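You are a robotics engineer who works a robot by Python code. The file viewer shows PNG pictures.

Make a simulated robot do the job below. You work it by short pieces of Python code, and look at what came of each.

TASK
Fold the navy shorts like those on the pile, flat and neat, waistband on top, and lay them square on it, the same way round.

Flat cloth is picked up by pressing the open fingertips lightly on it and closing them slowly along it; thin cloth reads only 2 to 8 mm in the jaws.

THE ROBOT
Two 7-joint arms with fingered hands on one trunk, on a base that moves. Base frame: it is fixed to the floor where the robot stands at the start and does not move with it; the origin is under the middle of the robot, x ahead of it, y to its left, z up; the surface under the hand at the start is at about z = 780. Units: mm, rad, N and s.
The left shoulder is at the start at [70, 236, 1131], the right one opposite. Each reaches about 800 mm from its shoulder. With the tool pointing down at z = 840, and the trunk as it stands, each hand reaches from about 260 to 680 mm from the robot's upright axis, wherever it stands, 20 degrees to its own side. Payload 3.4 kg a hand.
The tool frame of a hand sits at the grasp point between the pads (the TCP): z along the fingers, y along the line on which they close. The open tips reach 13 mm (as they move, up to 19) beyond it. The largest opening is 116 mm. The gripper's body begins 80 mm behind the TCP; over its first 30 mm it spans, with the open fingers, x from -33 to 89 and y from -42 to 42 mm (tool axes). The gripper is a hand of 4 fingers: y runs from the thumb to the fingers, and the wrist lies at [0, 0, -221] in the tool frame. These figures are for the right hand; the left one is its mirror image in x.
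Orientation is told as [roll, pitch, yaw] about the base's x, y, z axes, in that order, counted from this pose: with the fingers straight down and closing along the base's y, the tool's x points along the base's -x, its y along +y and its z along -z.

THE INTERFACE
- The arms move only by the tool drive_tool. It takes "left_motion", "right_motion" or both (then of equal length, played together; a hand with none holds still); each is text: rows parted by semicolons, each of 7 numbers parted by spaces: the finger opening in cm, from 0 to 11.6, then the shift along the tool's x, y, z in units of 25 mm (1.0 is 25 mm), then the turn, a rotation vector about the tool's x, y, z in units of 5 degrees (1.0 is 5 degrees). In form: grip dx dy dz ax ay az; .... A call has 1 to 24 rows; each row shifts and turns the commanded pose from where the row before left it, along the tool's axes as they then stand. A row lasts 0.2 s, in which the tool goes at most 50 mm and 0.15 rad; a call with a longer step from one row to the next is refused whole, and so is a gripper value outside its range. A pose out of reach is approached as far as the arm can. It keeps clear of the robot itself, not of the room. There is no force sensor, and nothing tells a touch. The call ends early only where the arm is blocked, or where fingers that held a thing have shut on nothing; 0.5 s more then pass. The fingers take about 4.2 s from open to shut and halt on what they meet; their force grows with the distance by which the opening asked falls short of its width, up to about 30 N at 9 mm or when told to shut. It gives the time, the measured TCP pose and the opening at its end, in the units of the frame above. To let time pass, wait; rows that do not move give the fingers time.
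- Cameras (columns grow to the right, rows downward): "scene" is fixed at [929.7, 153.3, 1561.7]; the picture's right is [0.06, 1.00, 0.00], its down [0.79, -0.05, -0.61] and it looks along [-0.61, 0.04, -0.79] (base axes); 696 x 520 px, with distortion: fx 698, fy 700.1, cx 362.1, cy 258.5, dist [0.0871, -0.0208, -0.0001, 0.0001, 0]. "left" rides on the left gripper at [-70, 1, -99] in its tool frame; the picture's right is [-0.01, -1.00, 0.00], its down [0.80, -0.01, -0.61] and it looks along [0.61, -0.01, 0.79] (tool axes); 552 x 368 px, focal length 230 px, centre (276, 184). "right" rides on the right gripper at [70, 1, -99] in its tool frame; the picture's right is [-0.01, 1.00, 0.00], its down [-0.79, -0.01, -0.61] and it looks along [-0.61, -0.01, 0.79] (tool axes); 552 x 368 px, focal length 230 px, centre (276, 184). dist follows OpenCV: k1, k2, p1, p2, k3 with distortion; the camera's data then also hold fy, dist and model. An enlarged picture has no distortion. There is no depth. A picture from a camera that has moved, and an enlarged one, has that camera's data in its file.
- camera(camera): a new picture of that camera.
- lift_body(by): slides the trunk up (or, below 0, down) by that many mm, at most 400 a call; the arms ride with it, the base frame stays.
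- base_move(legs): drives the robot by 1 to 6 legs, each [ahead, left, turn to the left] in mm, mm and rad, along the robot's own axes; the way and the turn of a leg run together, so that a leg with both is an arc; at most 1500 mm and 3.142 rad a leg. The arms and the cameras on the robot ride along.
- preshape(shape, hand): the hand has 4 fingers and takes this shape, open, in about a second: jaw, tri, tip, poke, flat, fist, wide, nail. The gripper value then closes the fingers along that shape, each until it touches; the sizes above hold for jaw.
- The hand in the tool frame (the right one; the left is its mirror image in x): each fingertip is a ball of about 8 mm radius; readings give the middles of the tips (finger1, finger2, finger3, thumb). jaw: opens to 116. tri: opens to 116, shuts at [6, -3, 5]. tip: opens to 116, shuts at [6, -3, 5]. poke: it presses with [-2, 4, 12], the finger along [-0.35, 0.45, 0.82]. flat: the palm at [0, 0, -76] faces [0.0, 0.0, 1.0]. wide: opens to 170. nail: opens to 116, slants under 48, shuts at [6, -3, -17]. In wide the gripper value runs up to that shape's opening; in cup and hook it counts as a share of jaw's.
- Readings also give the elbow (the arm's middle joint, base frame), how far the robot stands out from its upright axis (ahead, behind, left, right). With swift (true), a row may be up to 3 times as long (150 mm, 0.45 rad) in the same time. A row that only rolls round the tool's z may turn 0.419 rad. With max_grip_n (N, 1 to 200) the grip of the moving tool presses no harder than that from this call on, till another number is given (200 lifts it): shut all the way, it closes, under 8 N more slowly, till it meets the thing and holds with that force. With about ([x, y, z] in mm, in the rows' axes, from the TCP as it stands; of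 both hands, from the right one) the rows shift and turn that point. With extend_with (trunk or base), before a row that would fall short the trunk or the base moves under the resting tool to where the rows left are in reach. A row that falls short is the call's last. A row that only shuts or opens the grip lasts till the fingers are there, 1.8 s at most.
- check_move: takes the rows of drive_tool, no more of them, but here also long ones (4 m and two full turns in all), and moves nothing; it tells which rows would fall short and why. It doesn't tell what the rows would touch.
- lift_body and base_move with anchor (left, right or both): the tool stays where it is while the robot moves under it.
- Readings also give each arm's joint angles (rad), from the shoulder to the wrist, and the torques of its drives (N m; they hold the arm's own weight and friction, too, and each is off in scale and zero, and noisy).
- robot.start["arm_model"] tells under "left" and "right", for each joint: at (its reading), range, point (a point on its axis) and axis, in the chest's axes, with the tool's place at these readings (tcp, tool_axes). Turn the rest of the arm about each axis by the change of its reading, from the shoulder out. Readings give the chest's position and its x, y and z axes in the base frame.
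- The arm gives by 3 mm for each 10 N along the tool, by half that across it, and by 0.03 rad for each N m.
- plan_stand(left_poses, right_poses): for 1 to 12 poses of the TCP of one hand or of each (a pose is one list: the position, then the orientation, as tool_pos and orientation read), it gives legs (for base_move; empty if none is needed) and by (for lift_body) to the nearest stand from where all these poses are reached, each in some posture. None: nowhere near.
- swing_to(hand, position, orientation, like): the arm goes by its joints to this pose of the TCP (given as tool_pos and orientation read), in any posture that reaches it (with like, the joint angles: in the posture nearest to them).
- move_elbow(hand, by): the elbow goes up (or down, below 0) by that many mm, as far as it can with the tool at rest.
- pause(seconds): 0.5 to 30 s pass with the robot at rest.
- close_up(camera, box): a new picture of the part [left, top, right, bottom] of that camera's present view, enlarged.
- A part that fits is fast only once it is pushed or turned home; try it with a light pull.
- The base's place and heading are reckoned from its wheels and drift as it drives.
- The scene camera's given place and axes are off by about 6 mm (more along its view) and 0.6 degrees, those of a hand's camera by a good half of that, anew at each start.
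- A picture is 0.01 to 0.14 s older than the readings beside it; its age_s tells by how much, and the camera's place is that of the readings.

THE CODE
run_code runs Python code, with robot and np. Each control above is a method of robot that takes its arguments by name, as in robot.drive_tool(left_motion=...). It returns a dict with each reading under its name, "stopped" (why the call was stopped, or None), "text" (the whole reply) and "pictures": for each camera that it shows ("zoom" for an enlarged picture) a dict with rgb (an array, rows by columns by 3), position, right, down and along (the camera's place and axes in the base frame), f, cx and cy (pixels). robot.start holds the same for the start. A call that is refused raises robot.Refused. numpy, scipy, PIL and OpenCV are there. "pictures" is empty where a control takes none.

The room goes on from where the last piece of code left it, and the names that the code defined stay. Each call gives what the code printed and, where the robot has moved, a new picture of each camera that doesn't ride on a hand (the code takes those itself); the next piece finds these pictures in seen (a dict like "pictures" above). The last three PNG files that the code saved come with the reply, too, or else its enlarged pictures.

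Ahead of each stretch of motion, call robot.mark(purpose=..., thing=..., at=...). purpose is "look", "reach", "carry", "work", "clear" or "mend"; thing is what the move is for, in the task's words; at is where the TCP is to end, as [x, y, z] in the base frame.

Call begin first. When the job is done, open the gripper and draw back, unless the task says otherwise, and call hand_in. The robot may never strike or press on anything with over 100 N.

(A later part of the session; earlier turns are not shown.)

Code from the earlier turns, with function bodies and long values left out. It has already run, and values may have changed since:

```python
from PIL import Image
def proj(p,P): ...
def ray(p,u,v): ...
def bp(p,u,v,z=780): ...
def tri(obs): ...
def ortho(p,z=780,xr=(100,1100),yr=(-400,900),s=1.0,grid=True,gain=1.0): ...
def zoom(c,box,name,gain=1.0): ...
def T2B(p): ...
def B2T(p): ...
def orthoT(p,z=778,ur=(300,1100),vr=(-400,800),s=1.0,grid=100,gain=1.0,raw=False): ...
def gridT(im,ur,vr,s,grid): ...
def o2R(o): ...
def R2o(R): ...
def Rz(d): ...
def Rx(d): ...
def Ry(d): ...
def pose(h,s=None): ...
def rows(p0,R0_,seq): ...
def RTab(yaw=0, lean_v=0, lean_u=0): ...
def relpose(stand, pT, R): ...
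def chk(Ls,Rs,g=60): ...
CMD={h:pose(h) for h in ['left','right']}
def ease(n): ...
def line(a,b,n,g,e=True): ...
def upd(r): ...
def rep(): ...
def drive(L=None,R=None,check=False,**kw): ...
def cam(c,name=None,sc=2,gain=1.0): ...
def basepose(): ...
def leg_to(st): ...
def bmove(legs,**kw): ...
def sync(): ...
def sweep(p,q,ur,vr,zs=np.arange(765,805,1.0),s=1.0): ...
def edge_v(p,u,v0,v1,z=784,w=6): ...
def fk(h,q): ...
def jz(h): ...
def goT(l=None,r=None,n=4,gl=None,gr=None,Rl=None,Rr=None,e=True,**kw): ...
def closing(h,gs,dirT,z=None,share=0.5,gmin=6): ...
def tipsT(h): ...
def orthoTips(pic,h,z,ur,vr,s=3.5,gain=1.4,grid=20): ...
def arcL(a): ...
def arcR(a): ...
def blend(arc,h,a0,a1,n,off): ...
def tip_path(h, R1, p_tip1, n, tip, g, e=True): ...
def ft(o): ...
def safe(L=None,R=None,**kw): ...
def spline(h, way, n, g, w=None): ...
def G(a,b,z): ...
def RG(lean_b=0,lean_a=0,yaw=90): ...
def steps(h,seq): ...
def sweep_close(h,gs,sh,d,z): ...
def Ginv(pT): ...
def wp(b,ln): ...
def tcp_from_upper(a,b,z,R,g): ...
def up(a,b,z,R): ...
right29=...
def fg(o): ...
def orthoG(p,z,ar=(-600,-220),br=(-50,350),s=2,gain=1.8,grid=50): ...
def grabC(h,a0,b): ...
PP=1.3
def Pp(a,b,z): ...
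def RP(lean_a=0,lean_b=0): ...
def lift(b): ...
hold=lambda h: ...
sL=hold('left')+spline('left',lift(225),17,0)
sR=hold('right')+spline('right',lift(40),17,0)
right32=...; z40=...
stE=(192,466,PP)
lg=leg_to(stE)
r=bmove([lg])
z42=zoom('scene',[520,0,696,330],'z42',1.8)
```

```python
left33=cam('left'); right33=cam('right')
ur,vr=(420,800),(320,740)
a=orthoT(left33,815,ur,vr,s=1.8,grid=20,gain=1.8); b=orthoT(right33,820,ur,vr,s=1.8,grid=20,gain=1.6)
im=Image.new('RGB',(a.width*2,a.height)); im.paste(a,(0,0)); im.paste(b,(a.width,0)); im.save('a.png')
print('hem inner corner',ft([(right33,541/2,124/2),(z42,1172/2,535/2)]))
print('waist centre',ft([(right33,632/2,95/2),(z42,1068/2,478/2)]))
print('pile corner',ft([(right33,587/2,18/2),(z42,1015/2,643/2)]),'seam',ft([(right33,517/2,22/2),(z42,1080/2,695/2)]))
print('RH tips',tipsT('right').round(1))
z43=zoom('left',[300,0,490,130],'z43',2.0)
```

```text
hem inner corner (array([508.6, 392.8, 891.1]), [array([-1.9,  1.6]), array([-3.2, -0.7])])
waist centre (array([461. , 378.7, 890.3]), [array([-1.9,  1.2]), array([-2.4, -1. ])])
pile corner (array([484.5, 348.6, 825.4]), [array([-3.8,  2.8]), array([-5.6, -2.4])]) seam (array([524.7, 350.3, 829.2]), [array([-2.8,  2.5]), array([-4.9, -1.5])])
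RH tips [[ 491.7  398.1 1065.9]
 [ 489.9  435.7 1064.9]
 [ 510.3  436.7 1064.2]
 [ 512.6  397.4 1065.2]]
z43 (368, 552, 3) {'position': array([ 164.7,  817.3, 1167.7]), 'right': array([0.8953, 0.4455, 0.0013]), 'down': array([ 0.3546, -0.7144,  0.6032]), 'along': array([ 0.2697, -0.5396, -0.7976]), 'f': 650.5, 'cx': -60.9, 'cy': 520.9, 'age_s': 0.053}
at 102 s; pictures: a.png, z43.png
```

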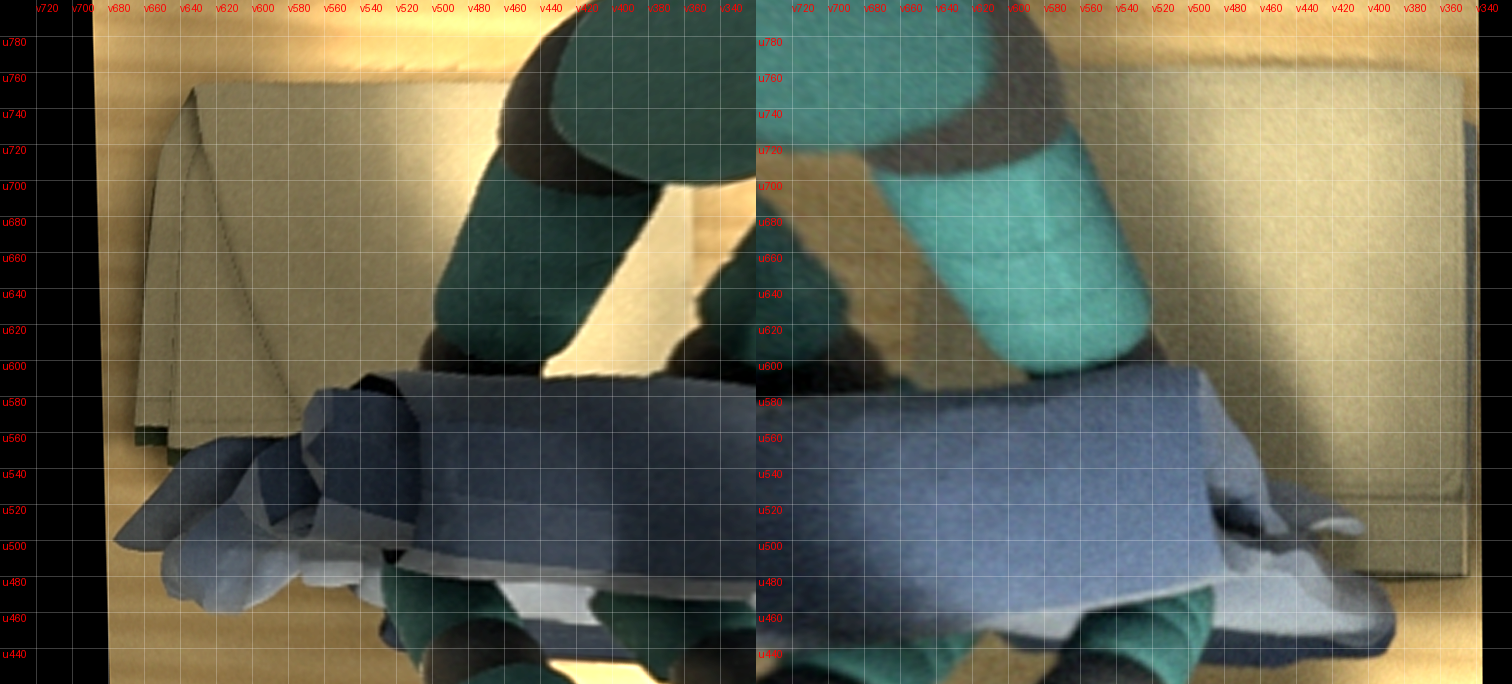

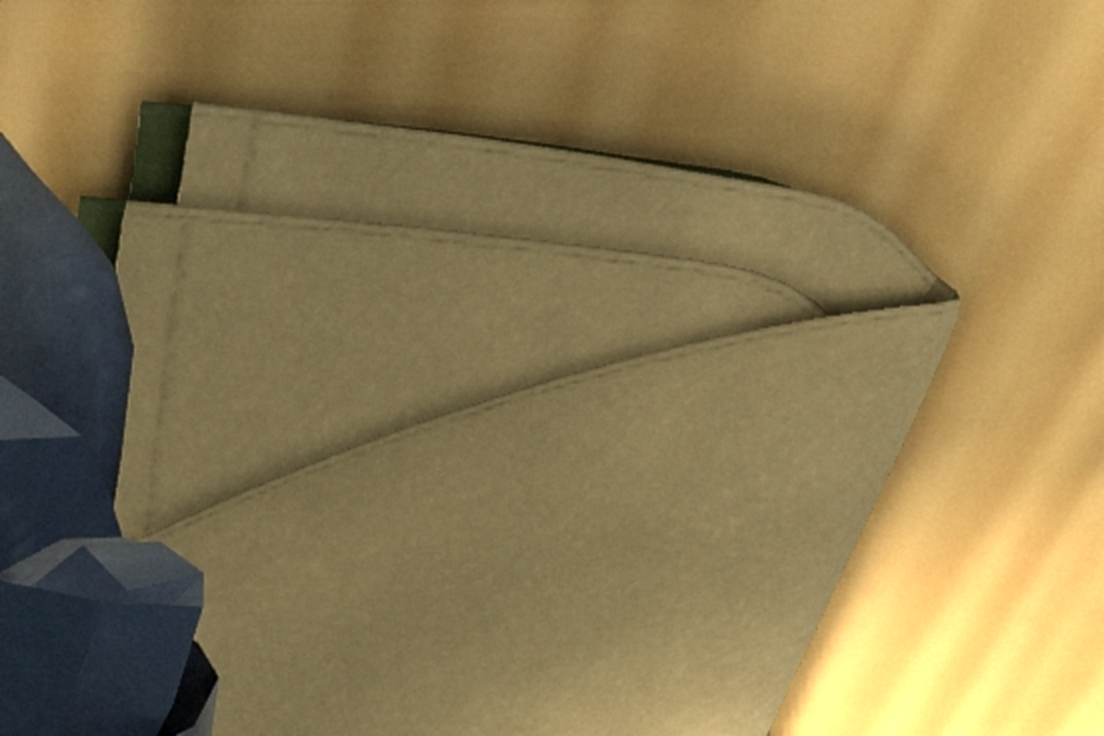

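```python
PP=0.8
pa=np.array([np.cos(np.radians(PP)),np.sin(np.radians(PP)),0]); pb=np.array([-pa[1],pa[0],0]); P0=np.array([481,352,0.])
def Pinv(pT):
    d=np.asarray(pT)-P0; return np.array([d@pa,d@pb,pT[2]])
def lay1(b): return [(Pp(20,b,1028),RP(2)),(Pp(38,b,994),RP(6)),(Pp(80,b,968),RP(11)),(Pp(118,b,938),RP(15))]
sL=spline('left',lay1(230),13,0); sR=spline('right',lay1(45),13,0)
print(steps('left',sL))
robot.mark(purpose='carry',thing='folded navy shorts, on to the pile',at=[float(x) for x in T2B(Pp(223,230,836))])
r=safe(sL,sR)
if r is not None:
    left34=cam('left','l34',gain=1.6); right34=cam('right','r34',gain=1.5)
    z44=zoom('scene',[560,90,696,330],'z44',2.0)
```

```text
(np.float64(21.1), 0.037)
t 105.3 stopped None base [185.7 460.3] 1.2 chest z 1134.5
left T [596.  582.8 938.3] err [ 0.2 -0.8  0.3] [-0.11 -0.1   0.11] grip 17.0 tips [[-18.9, 7.9, 1.3], [18.7, 11.5, 2.0], [19.5, -9.6, 2.0], [-18.9, -11.8, 2.6]]
   q [2.011, 0.552, -2.042, 1.747, -1.007, 1.426, 1.009] tau [10.3, -0.58, 5.99, -2.16, 0.12, 0.06, 0.13] elb [ 477.  824. 1228.]
right T [597.5 397.6 937.6] err [-0.8 -1.  -0.4] [ 0.   -0.22 -0.12] grip 14.1 tips [[18.4, 9.4, 2.0], [-19.2, 10.6, 2.9], [-19.9, -9.8, 3.5], [19.5, -11.5, 2.6]]
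   q [1.665, 0.499, -1.627, 1.684, 1.89, -1.644, -1.946] tau [13.44, 0.04, 6.75, -1.29, 0.05, -0.07, 0.07] elb [ 514.  125. 1157.]
z44 (517, 696, 3) {'position': array([ 929.7,  153.3, 1561.7]), 'right': array([0.0581, 0.9983, 0.    ]), 'down': array([ 0.793 , -0.0461, -0.6075]), 'along': array([-0.6065,  0.0353, -0.7943]), 'f': 1524.5, 'cx': -80.6, 'cy': 362.5, 'age_s': 0.025}
at 106 s; pictures: scene, l34.png, r34.png, z44.png
```

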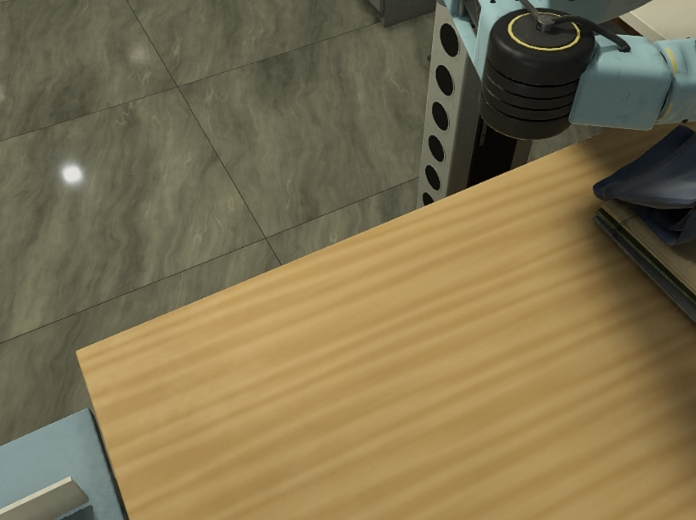

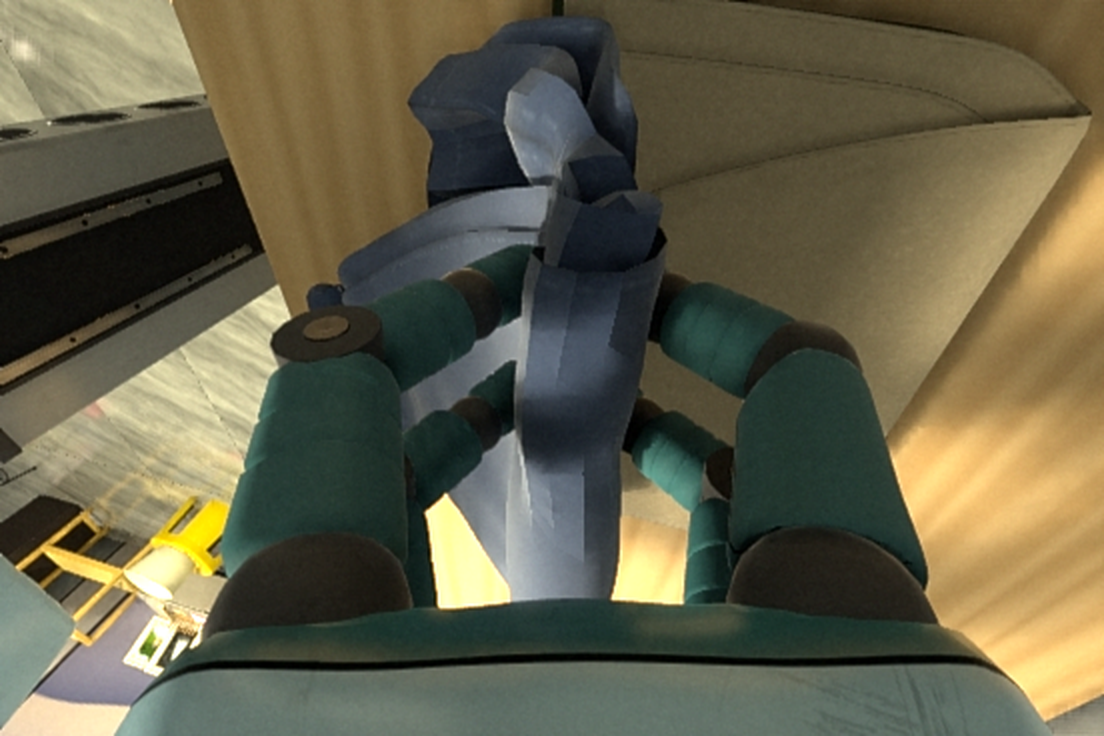

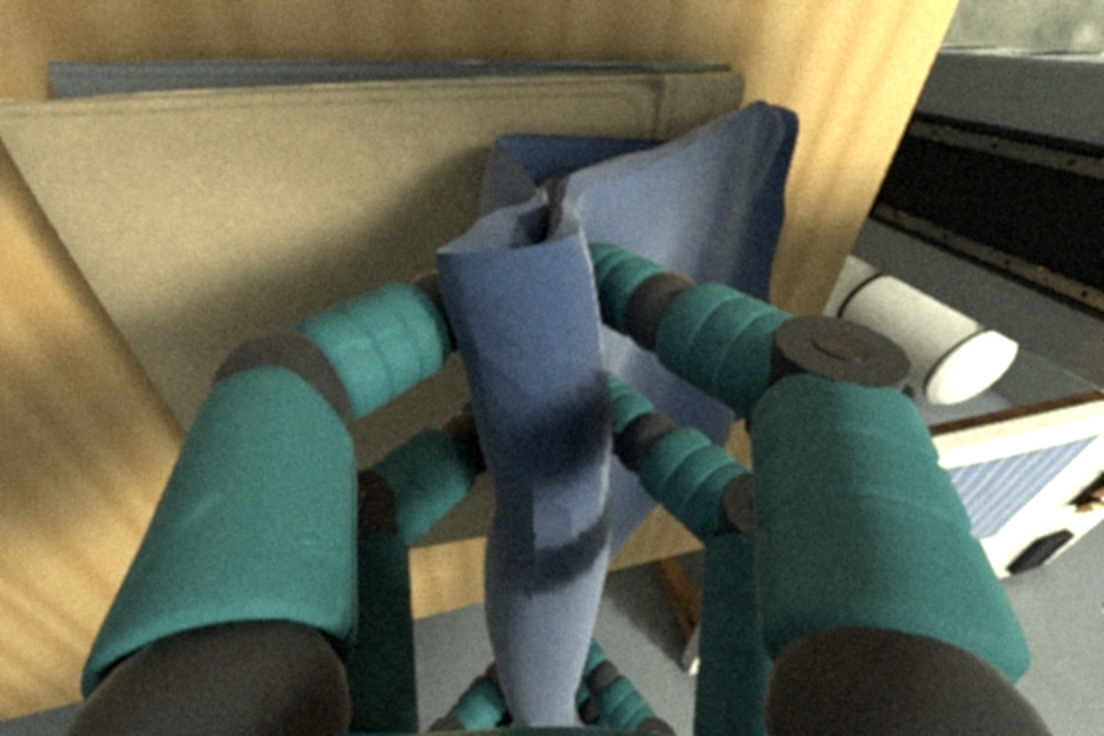

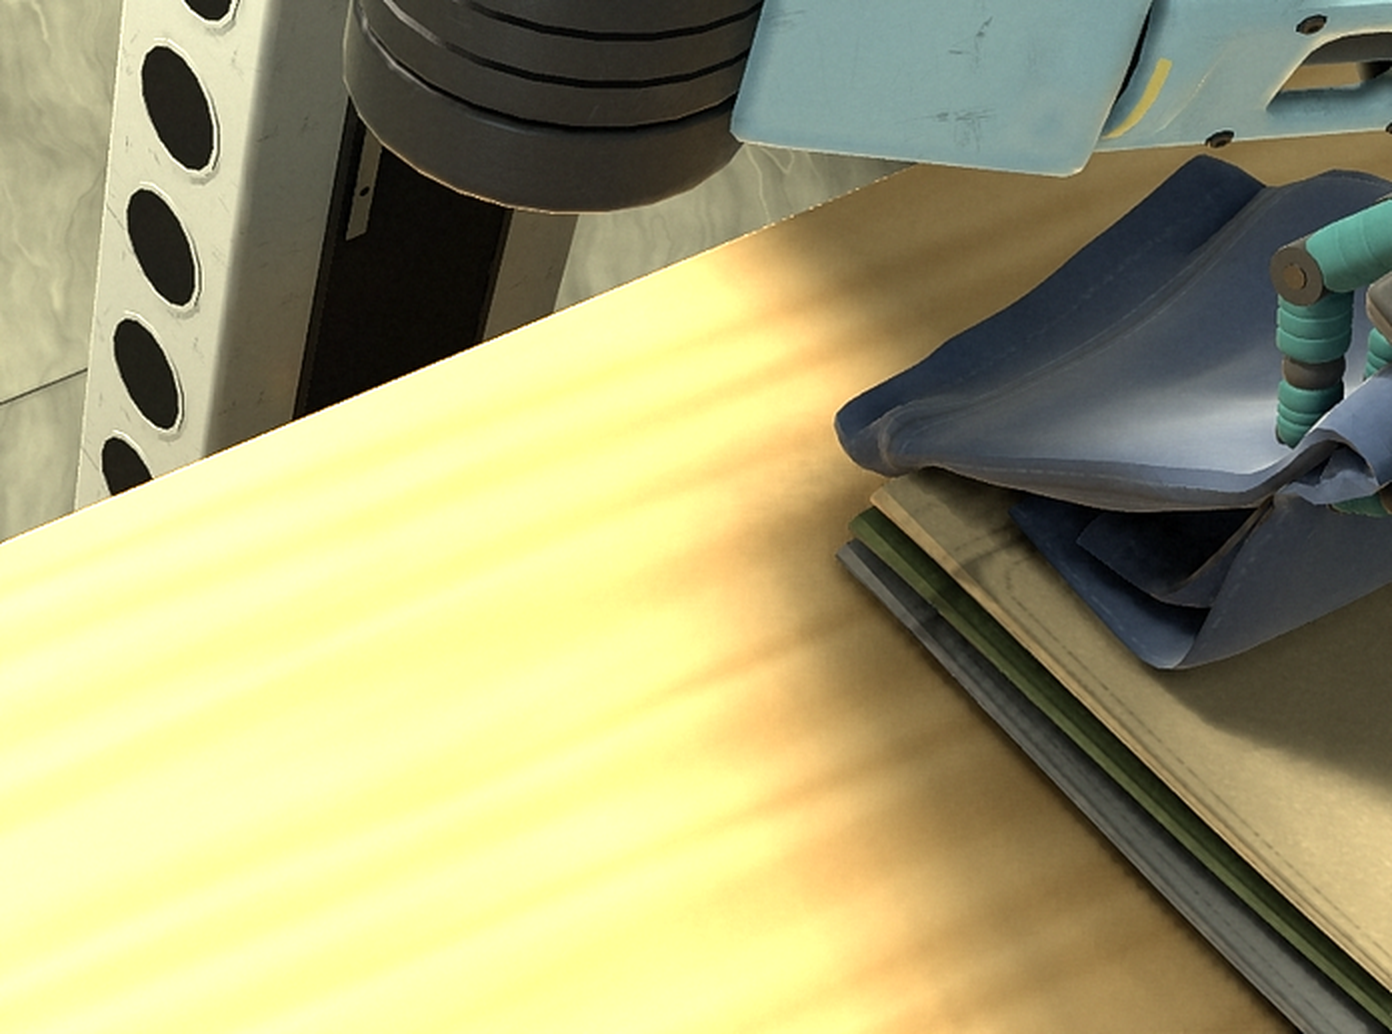

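```python
def lay2(b): return [(Pp(160,b,900),RP(19)),(Pp(200,b,864),RP(23)),(Pp(222,b,840),RP(25))]
sL=spline('left',lay2(230),10,0); sR=spline('right',lay2(45),10,0)
r=safe(sL,sR)
if r is not None:
    left35=cam('left','l35',gain=1.6); right35=cam('right','r35',gain=1.5)
    z45=zoom('scene',[580,120,696,330],'z45',2.0)
```

```text
t 108.1 stopped None base [185.6 460.3] 1.2 chest z 1134.8
left T [697.8 584.2 844.1] err [-2.  -0.8  4.1] [-0.18  0.27 -0.12] grip 16.6 tips [[-18.9, 7.9, 1.3], [18.7, 11.5, 2.0], [18.7, -11.9, 3.0], [-18.9, -11.8, 2.6]]
   q [1.581, 0.117, -2.053, 0.721, -0.967, 1.653, 0.511] tau [10.3, -0.19, 1.81, -2.92, -1.05, -1.29, 0.09] elb [ 525.  710. 1124.]
right T [699.9 399.1 843.3] err [-2.4 -1.   3.3] [ 0.28  0.21 -0.12] grip 14.4 tips [[18.4, 9.4, 2.0], [-19.3, 11.5, 3.3], [-19.9, -9.8, 3.5], [19.5, -11.5, 2.6]]
   q [1.436, 0.014, -1.674, 0.585, 1.827, -1.766, -2.559] tau [12.76, -0.91, 2.3, -1.55, -0.7, 0.83, 0.06] elb [ 530.  256. 1095.]
z45 (517, 696, 3) {'position': array([ 929.7,  153.3, 1561.7]), 'right': array([0.0581, 0.9983, 0.    ]), 'down': array([ 0.793 , -0.0461, -0.6075]), 'along': array([-0.6065,  0.0353, -0.7943]), 'f': 1743.0, 'cx': -191.9, 'cy': 340.8, 'age_s': 0.026}
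at 108 s; pictures: scene, l35.png, r35.png, z45.png
```

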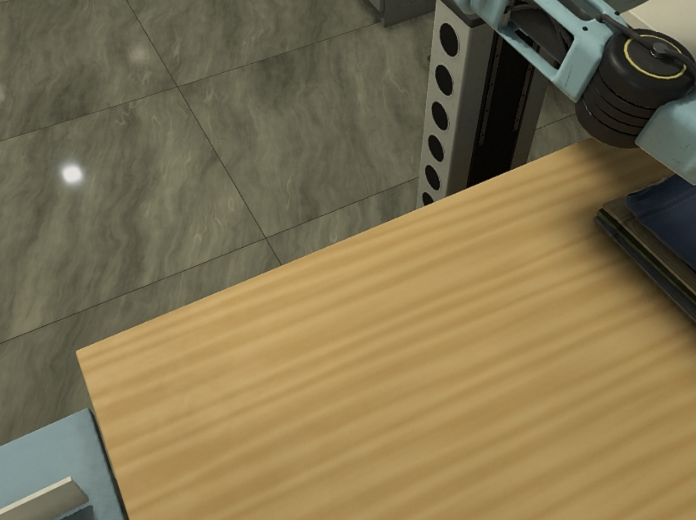

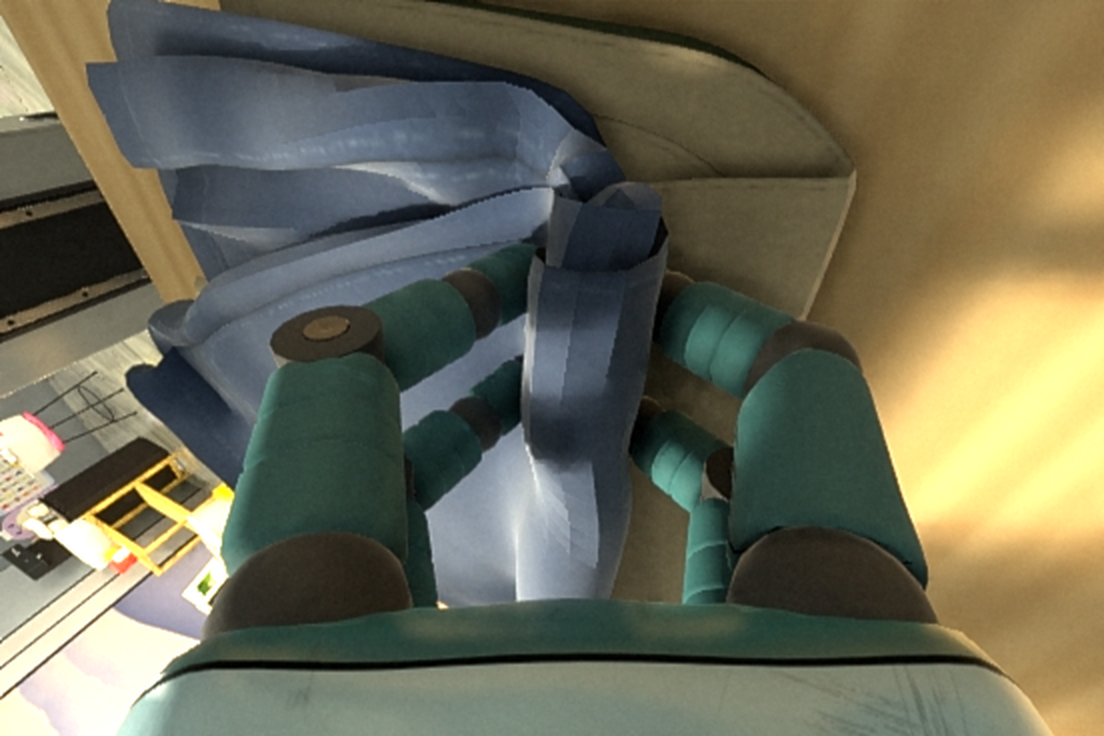

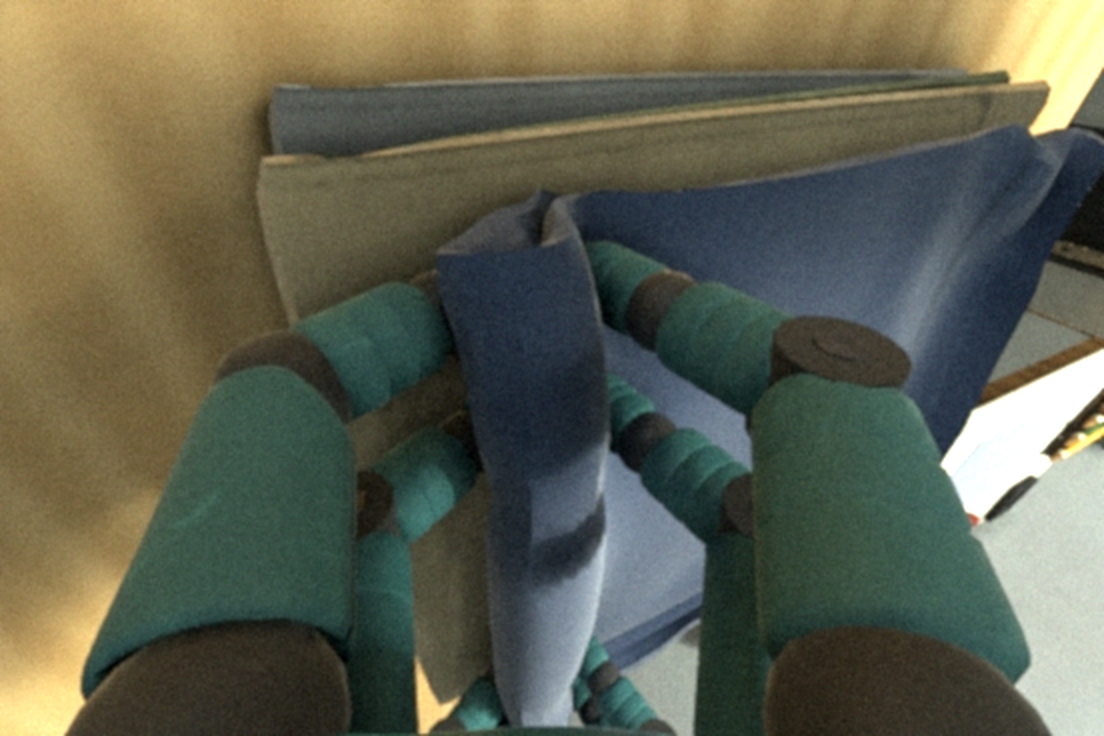

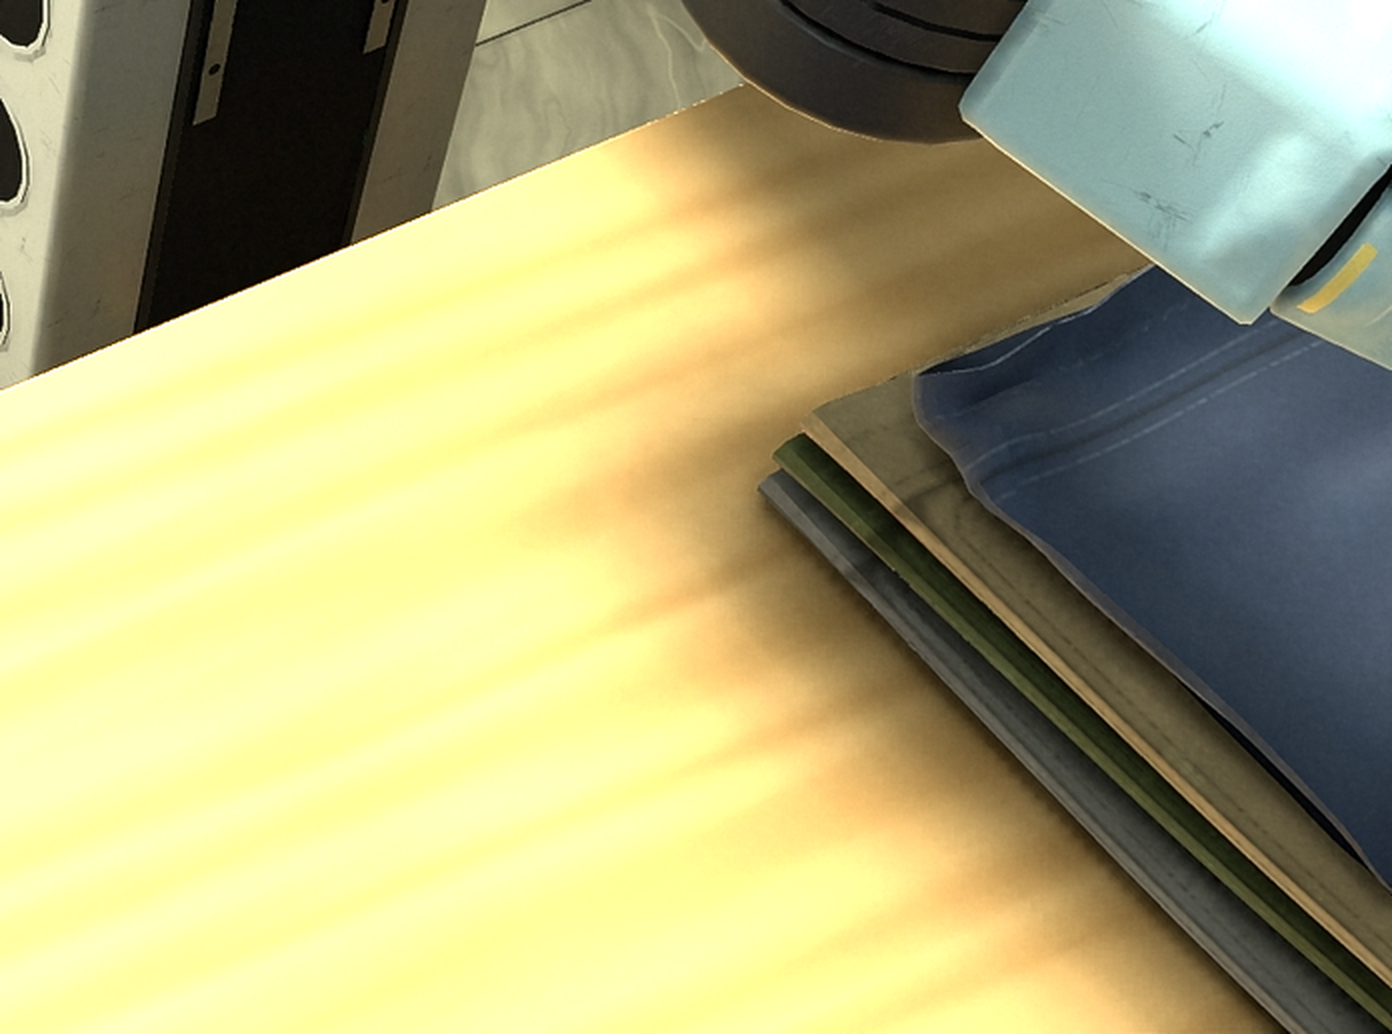

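```python
print(tipsT('left').round(1),tipsT('right').round(1))
ur,vr=(440,800),(320,700)
a=orthoT(left35,829,ur,vr,s=1.9,grid=20,gain=1.8); b=orthoT(right35,835,ur,vr,s=1.9,grid=20,gain=1.6)
im=Image.new('RGB',(a.width*2,a.height)); im.paste(a,(0,0)); im.paste(b,(a.width,0)); im.save('a.png')
print('pile far-left corner',ft([(left35,855/2,172/2),(left34,1090/2,116/2),(left33,931/2,104/2)]))
print('pile near-right corner',ft([(right35,1046/2,83/2),(right34,745/2,74/2),(right33,587/2,18/2)]))
print('pile far-right corner',ft([(right35,260/2,158/2),(right33,129/2,20/2)]))
print('pile hem corner',ft([(left33,660/2,36/2),(z43,192/2,102/2),(left34,566/2,-8/2)]))
orthoT(z45,828,(440,720),(320,560),s=3,grid=20,gain=2.0).save('b.png')
```

```text
[[689.9 603.1 846.2]
 [686.8 565.4 847.3]
 [707.5 565.6 836.4]
 [707.1 603.2 836.7]] [[690.8 380.6 845.4]
 [687.9 418.2 845.3]
 [707.1 419.1 836.1]
 [709.5 379.7 836. ]]
pile far-left corner (array([753. , 631.3, 813.2]), [array([ 0.8, -2.3]), array([-0.9, -0.8]), array([0.2, 1.2])])
pile near-right corner (array([480.6, 347.5, 824.3]), [array([ 0.7, -2.2]), array([ 0.8, -0.2]), array([-0.5,  1.8])])
pile far-right corner (array([752.8, 349.6, 823.4]), [array([-0.1, -3.9]), array([0.1, 1.4])])
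pile hem corner (array([564.8, 663.9, 807.1]), [array([0.5, 1.1]), array([-2.7,  3.1]), array([ 0.4, -3.6])])
at 108 s; pictures: a.png, b.png
```

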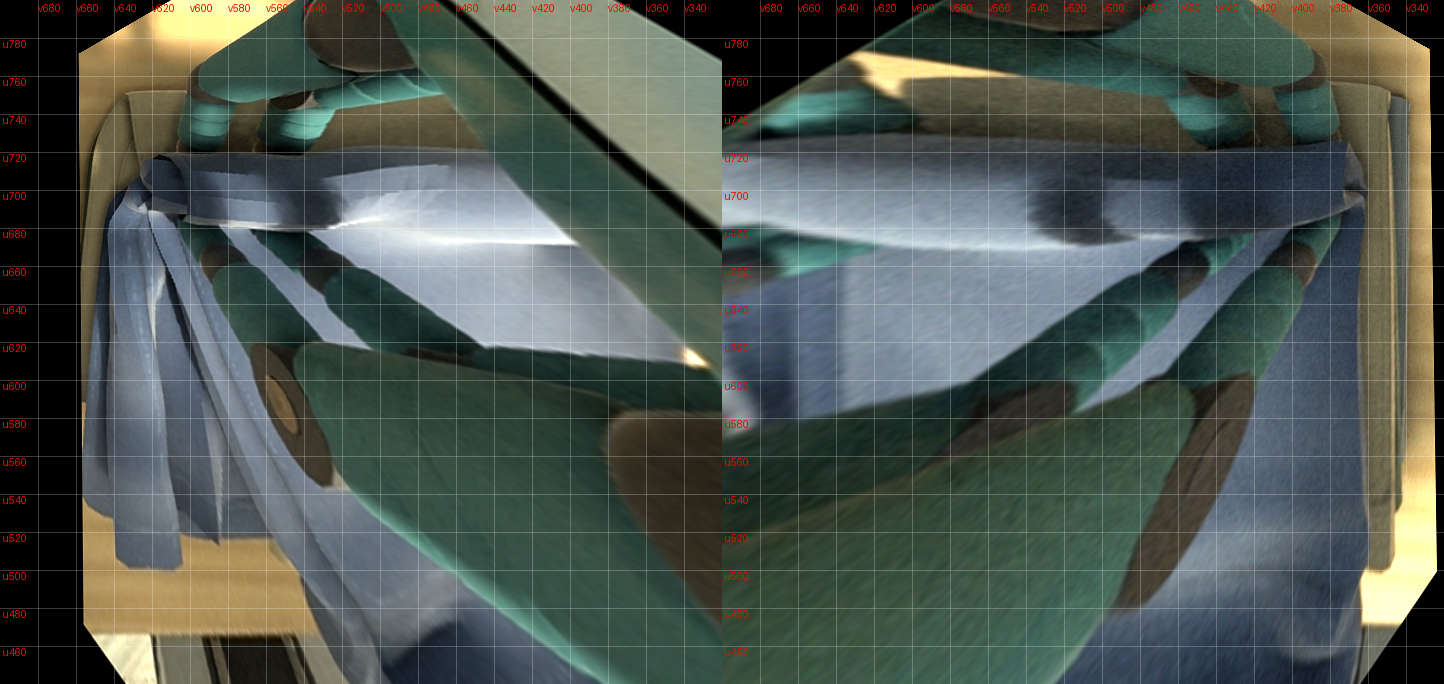

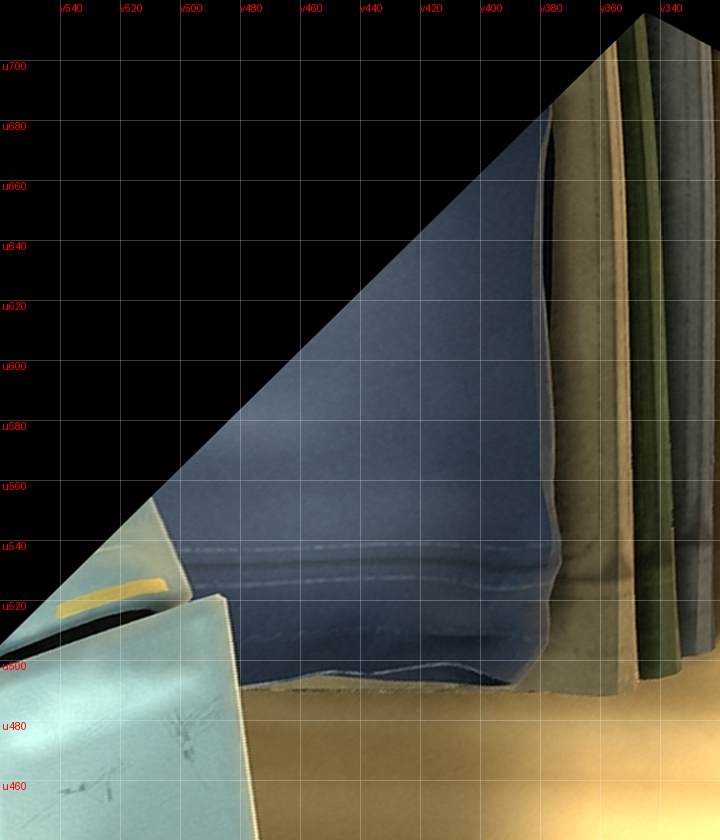

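```python
def lay3(b): return [(Pp(226,b,850),RP(22)),(Pp(252,b-4,850),RP(15))]
sL=spline('left',lay3(230),7,0); sR=spline('right',lay3(45),7,0)
r=safe(sL,sR)
if r is not None:
    left36=cam('left','l36',gain=1.6); right36=cam('right','r36',gain=1.5)
    z46=zoom('scene',[580,120,696,330],'z46',2.0)
    print('hem',B2T(bp(left35,112/2,2/2,826)).round())
```

```text
t 110.2 stopped None base [185.7 460.3] 1.2 chest z 1134.5
left T [728.9 581.4 851.4] err [-0.9 -0.1  1.4] [0.17 0.01 0.11] grip 16.6 tips [[-18.9, 7.9, 1.3], [18.7, 11.5, 2.0], [18.7, -11.9, 3.0], [-18.9, -11.8, 2.6]]
   q [1.653, 0.164, -2.058, 0.85, -1.04, 1.496, 0.581] tau [13.65, 0.42, 3.4, -2.46, -0.46, -0.4, 0.15] elb [ 525.  723. 1144.]
right T [731.3 395.7 851.1] err [-1.1 -0.8  1.1] [-0.    0.13  0.11] grip 14.1 tips [[18.4, 9.4, 2.0], [-19.3, 11.5, 3.3], [-19.9, -9.8, 3.5], [19.5, -11.5, 2.6]]
   q [1.482, 0.103, -1.669, 0.754, 1.745, -1.641, -2.491] tau [15.57, 0.25, 4.18, -1.48, -0.52, 0.23, 0.1] elb [ 533.  232. 1108.]
z46 (517, 696, 3) {'position': array([ 929.7,  153.3, 1561.7]), 'right': array([0.0581, 0.9983, 0.    ]), 'down': array([ 0.793 , -0.0461, -0.6075]), 'along': array([-0.6065,  0.0353, -0.7943]), 'f': 1743.0, 'cx': -191.9, 'cy': 340.8, 'age_s': 0.047}
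hem [534. 656. 826.]
at 110 s; pictures: scene, l36.png, r36.png, z46.png
```

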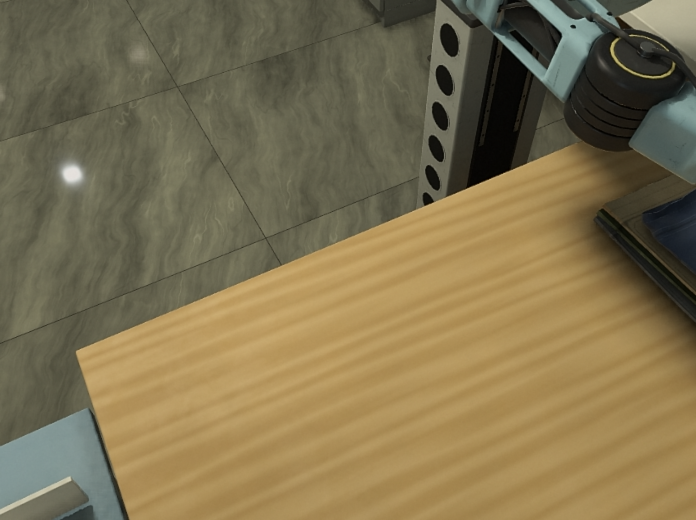

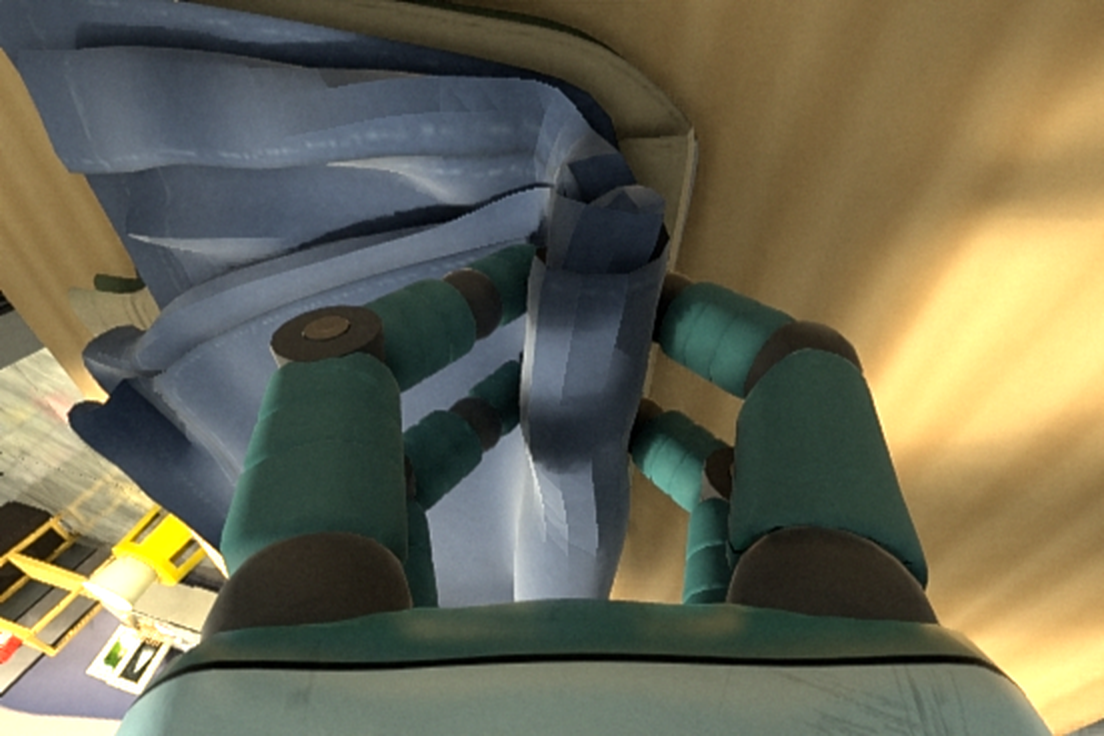

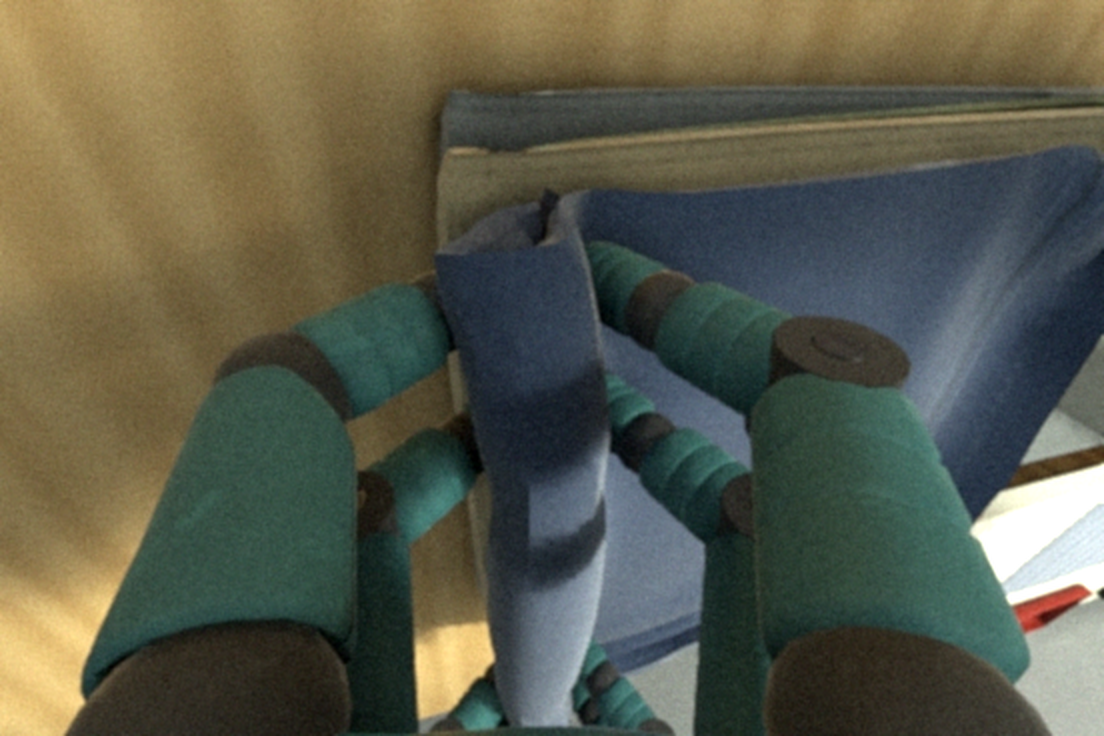

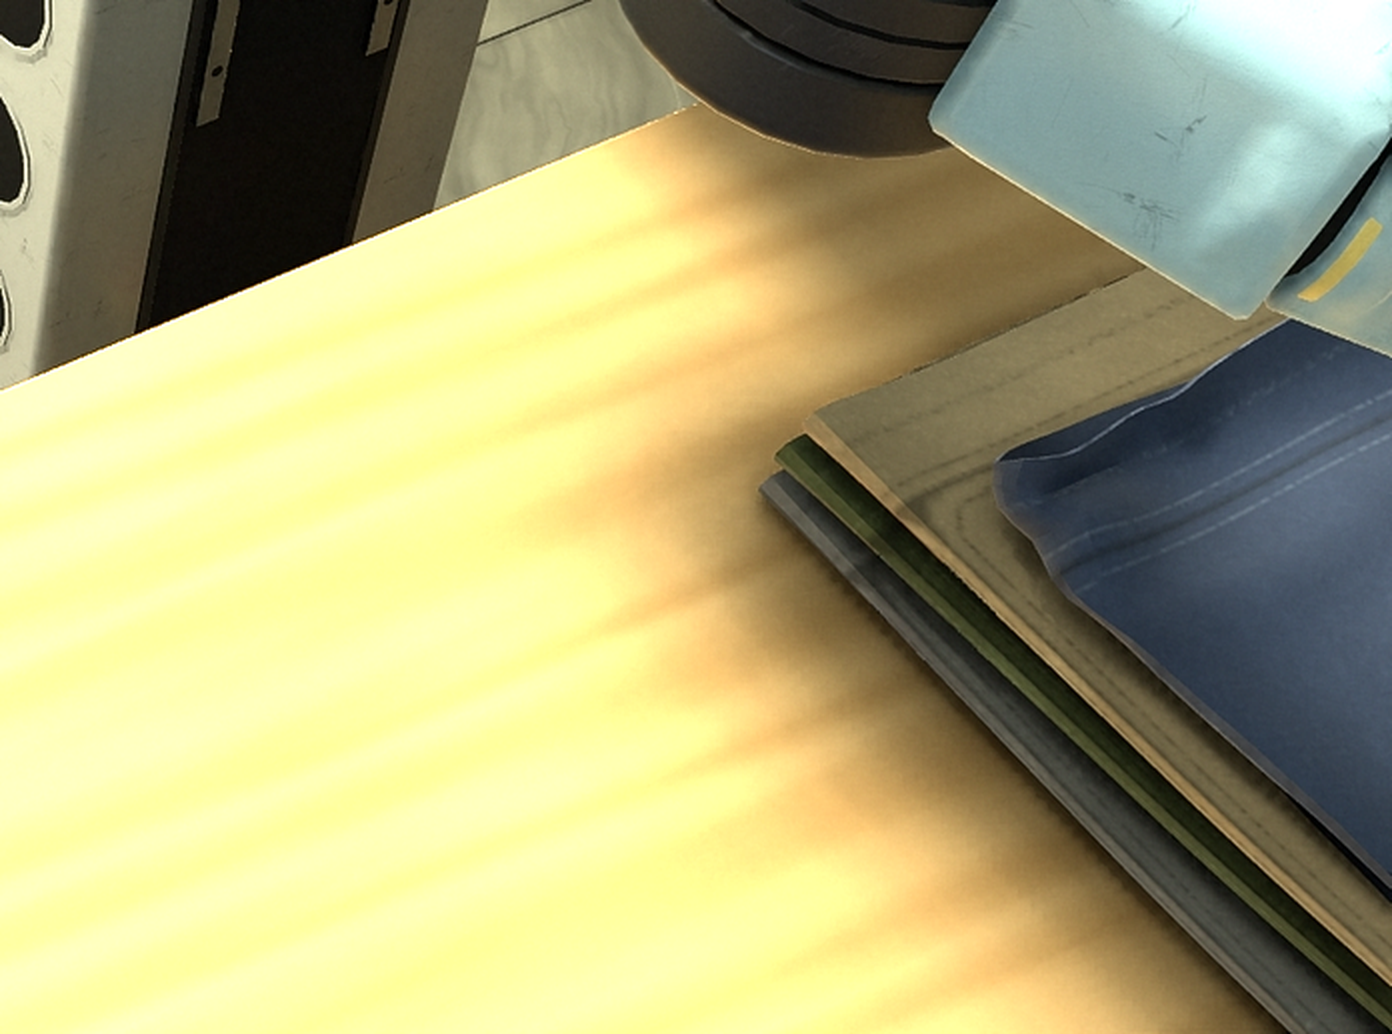

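```python
pl=cam('left','l',gain=1.5); pr=cam('right','r',gain=1.5); ps=cam('scene','s')
print(tipsT('left').round(1)); print(tipsT('right').round(1))
```

```text
[[720.6 600.2 852.2]
 [717.6 562.5 852.4]
 [739.9 562.9 845.4]
 [739.3 600.5 845.9]]
[[722.  377.2 851.6]
 [719.  414.8 850.9]
 [739.5 415.8 845.2]
 [742.  376.4 845.6]]
at 110 s; pictures: l.png, r.png, s.png
```

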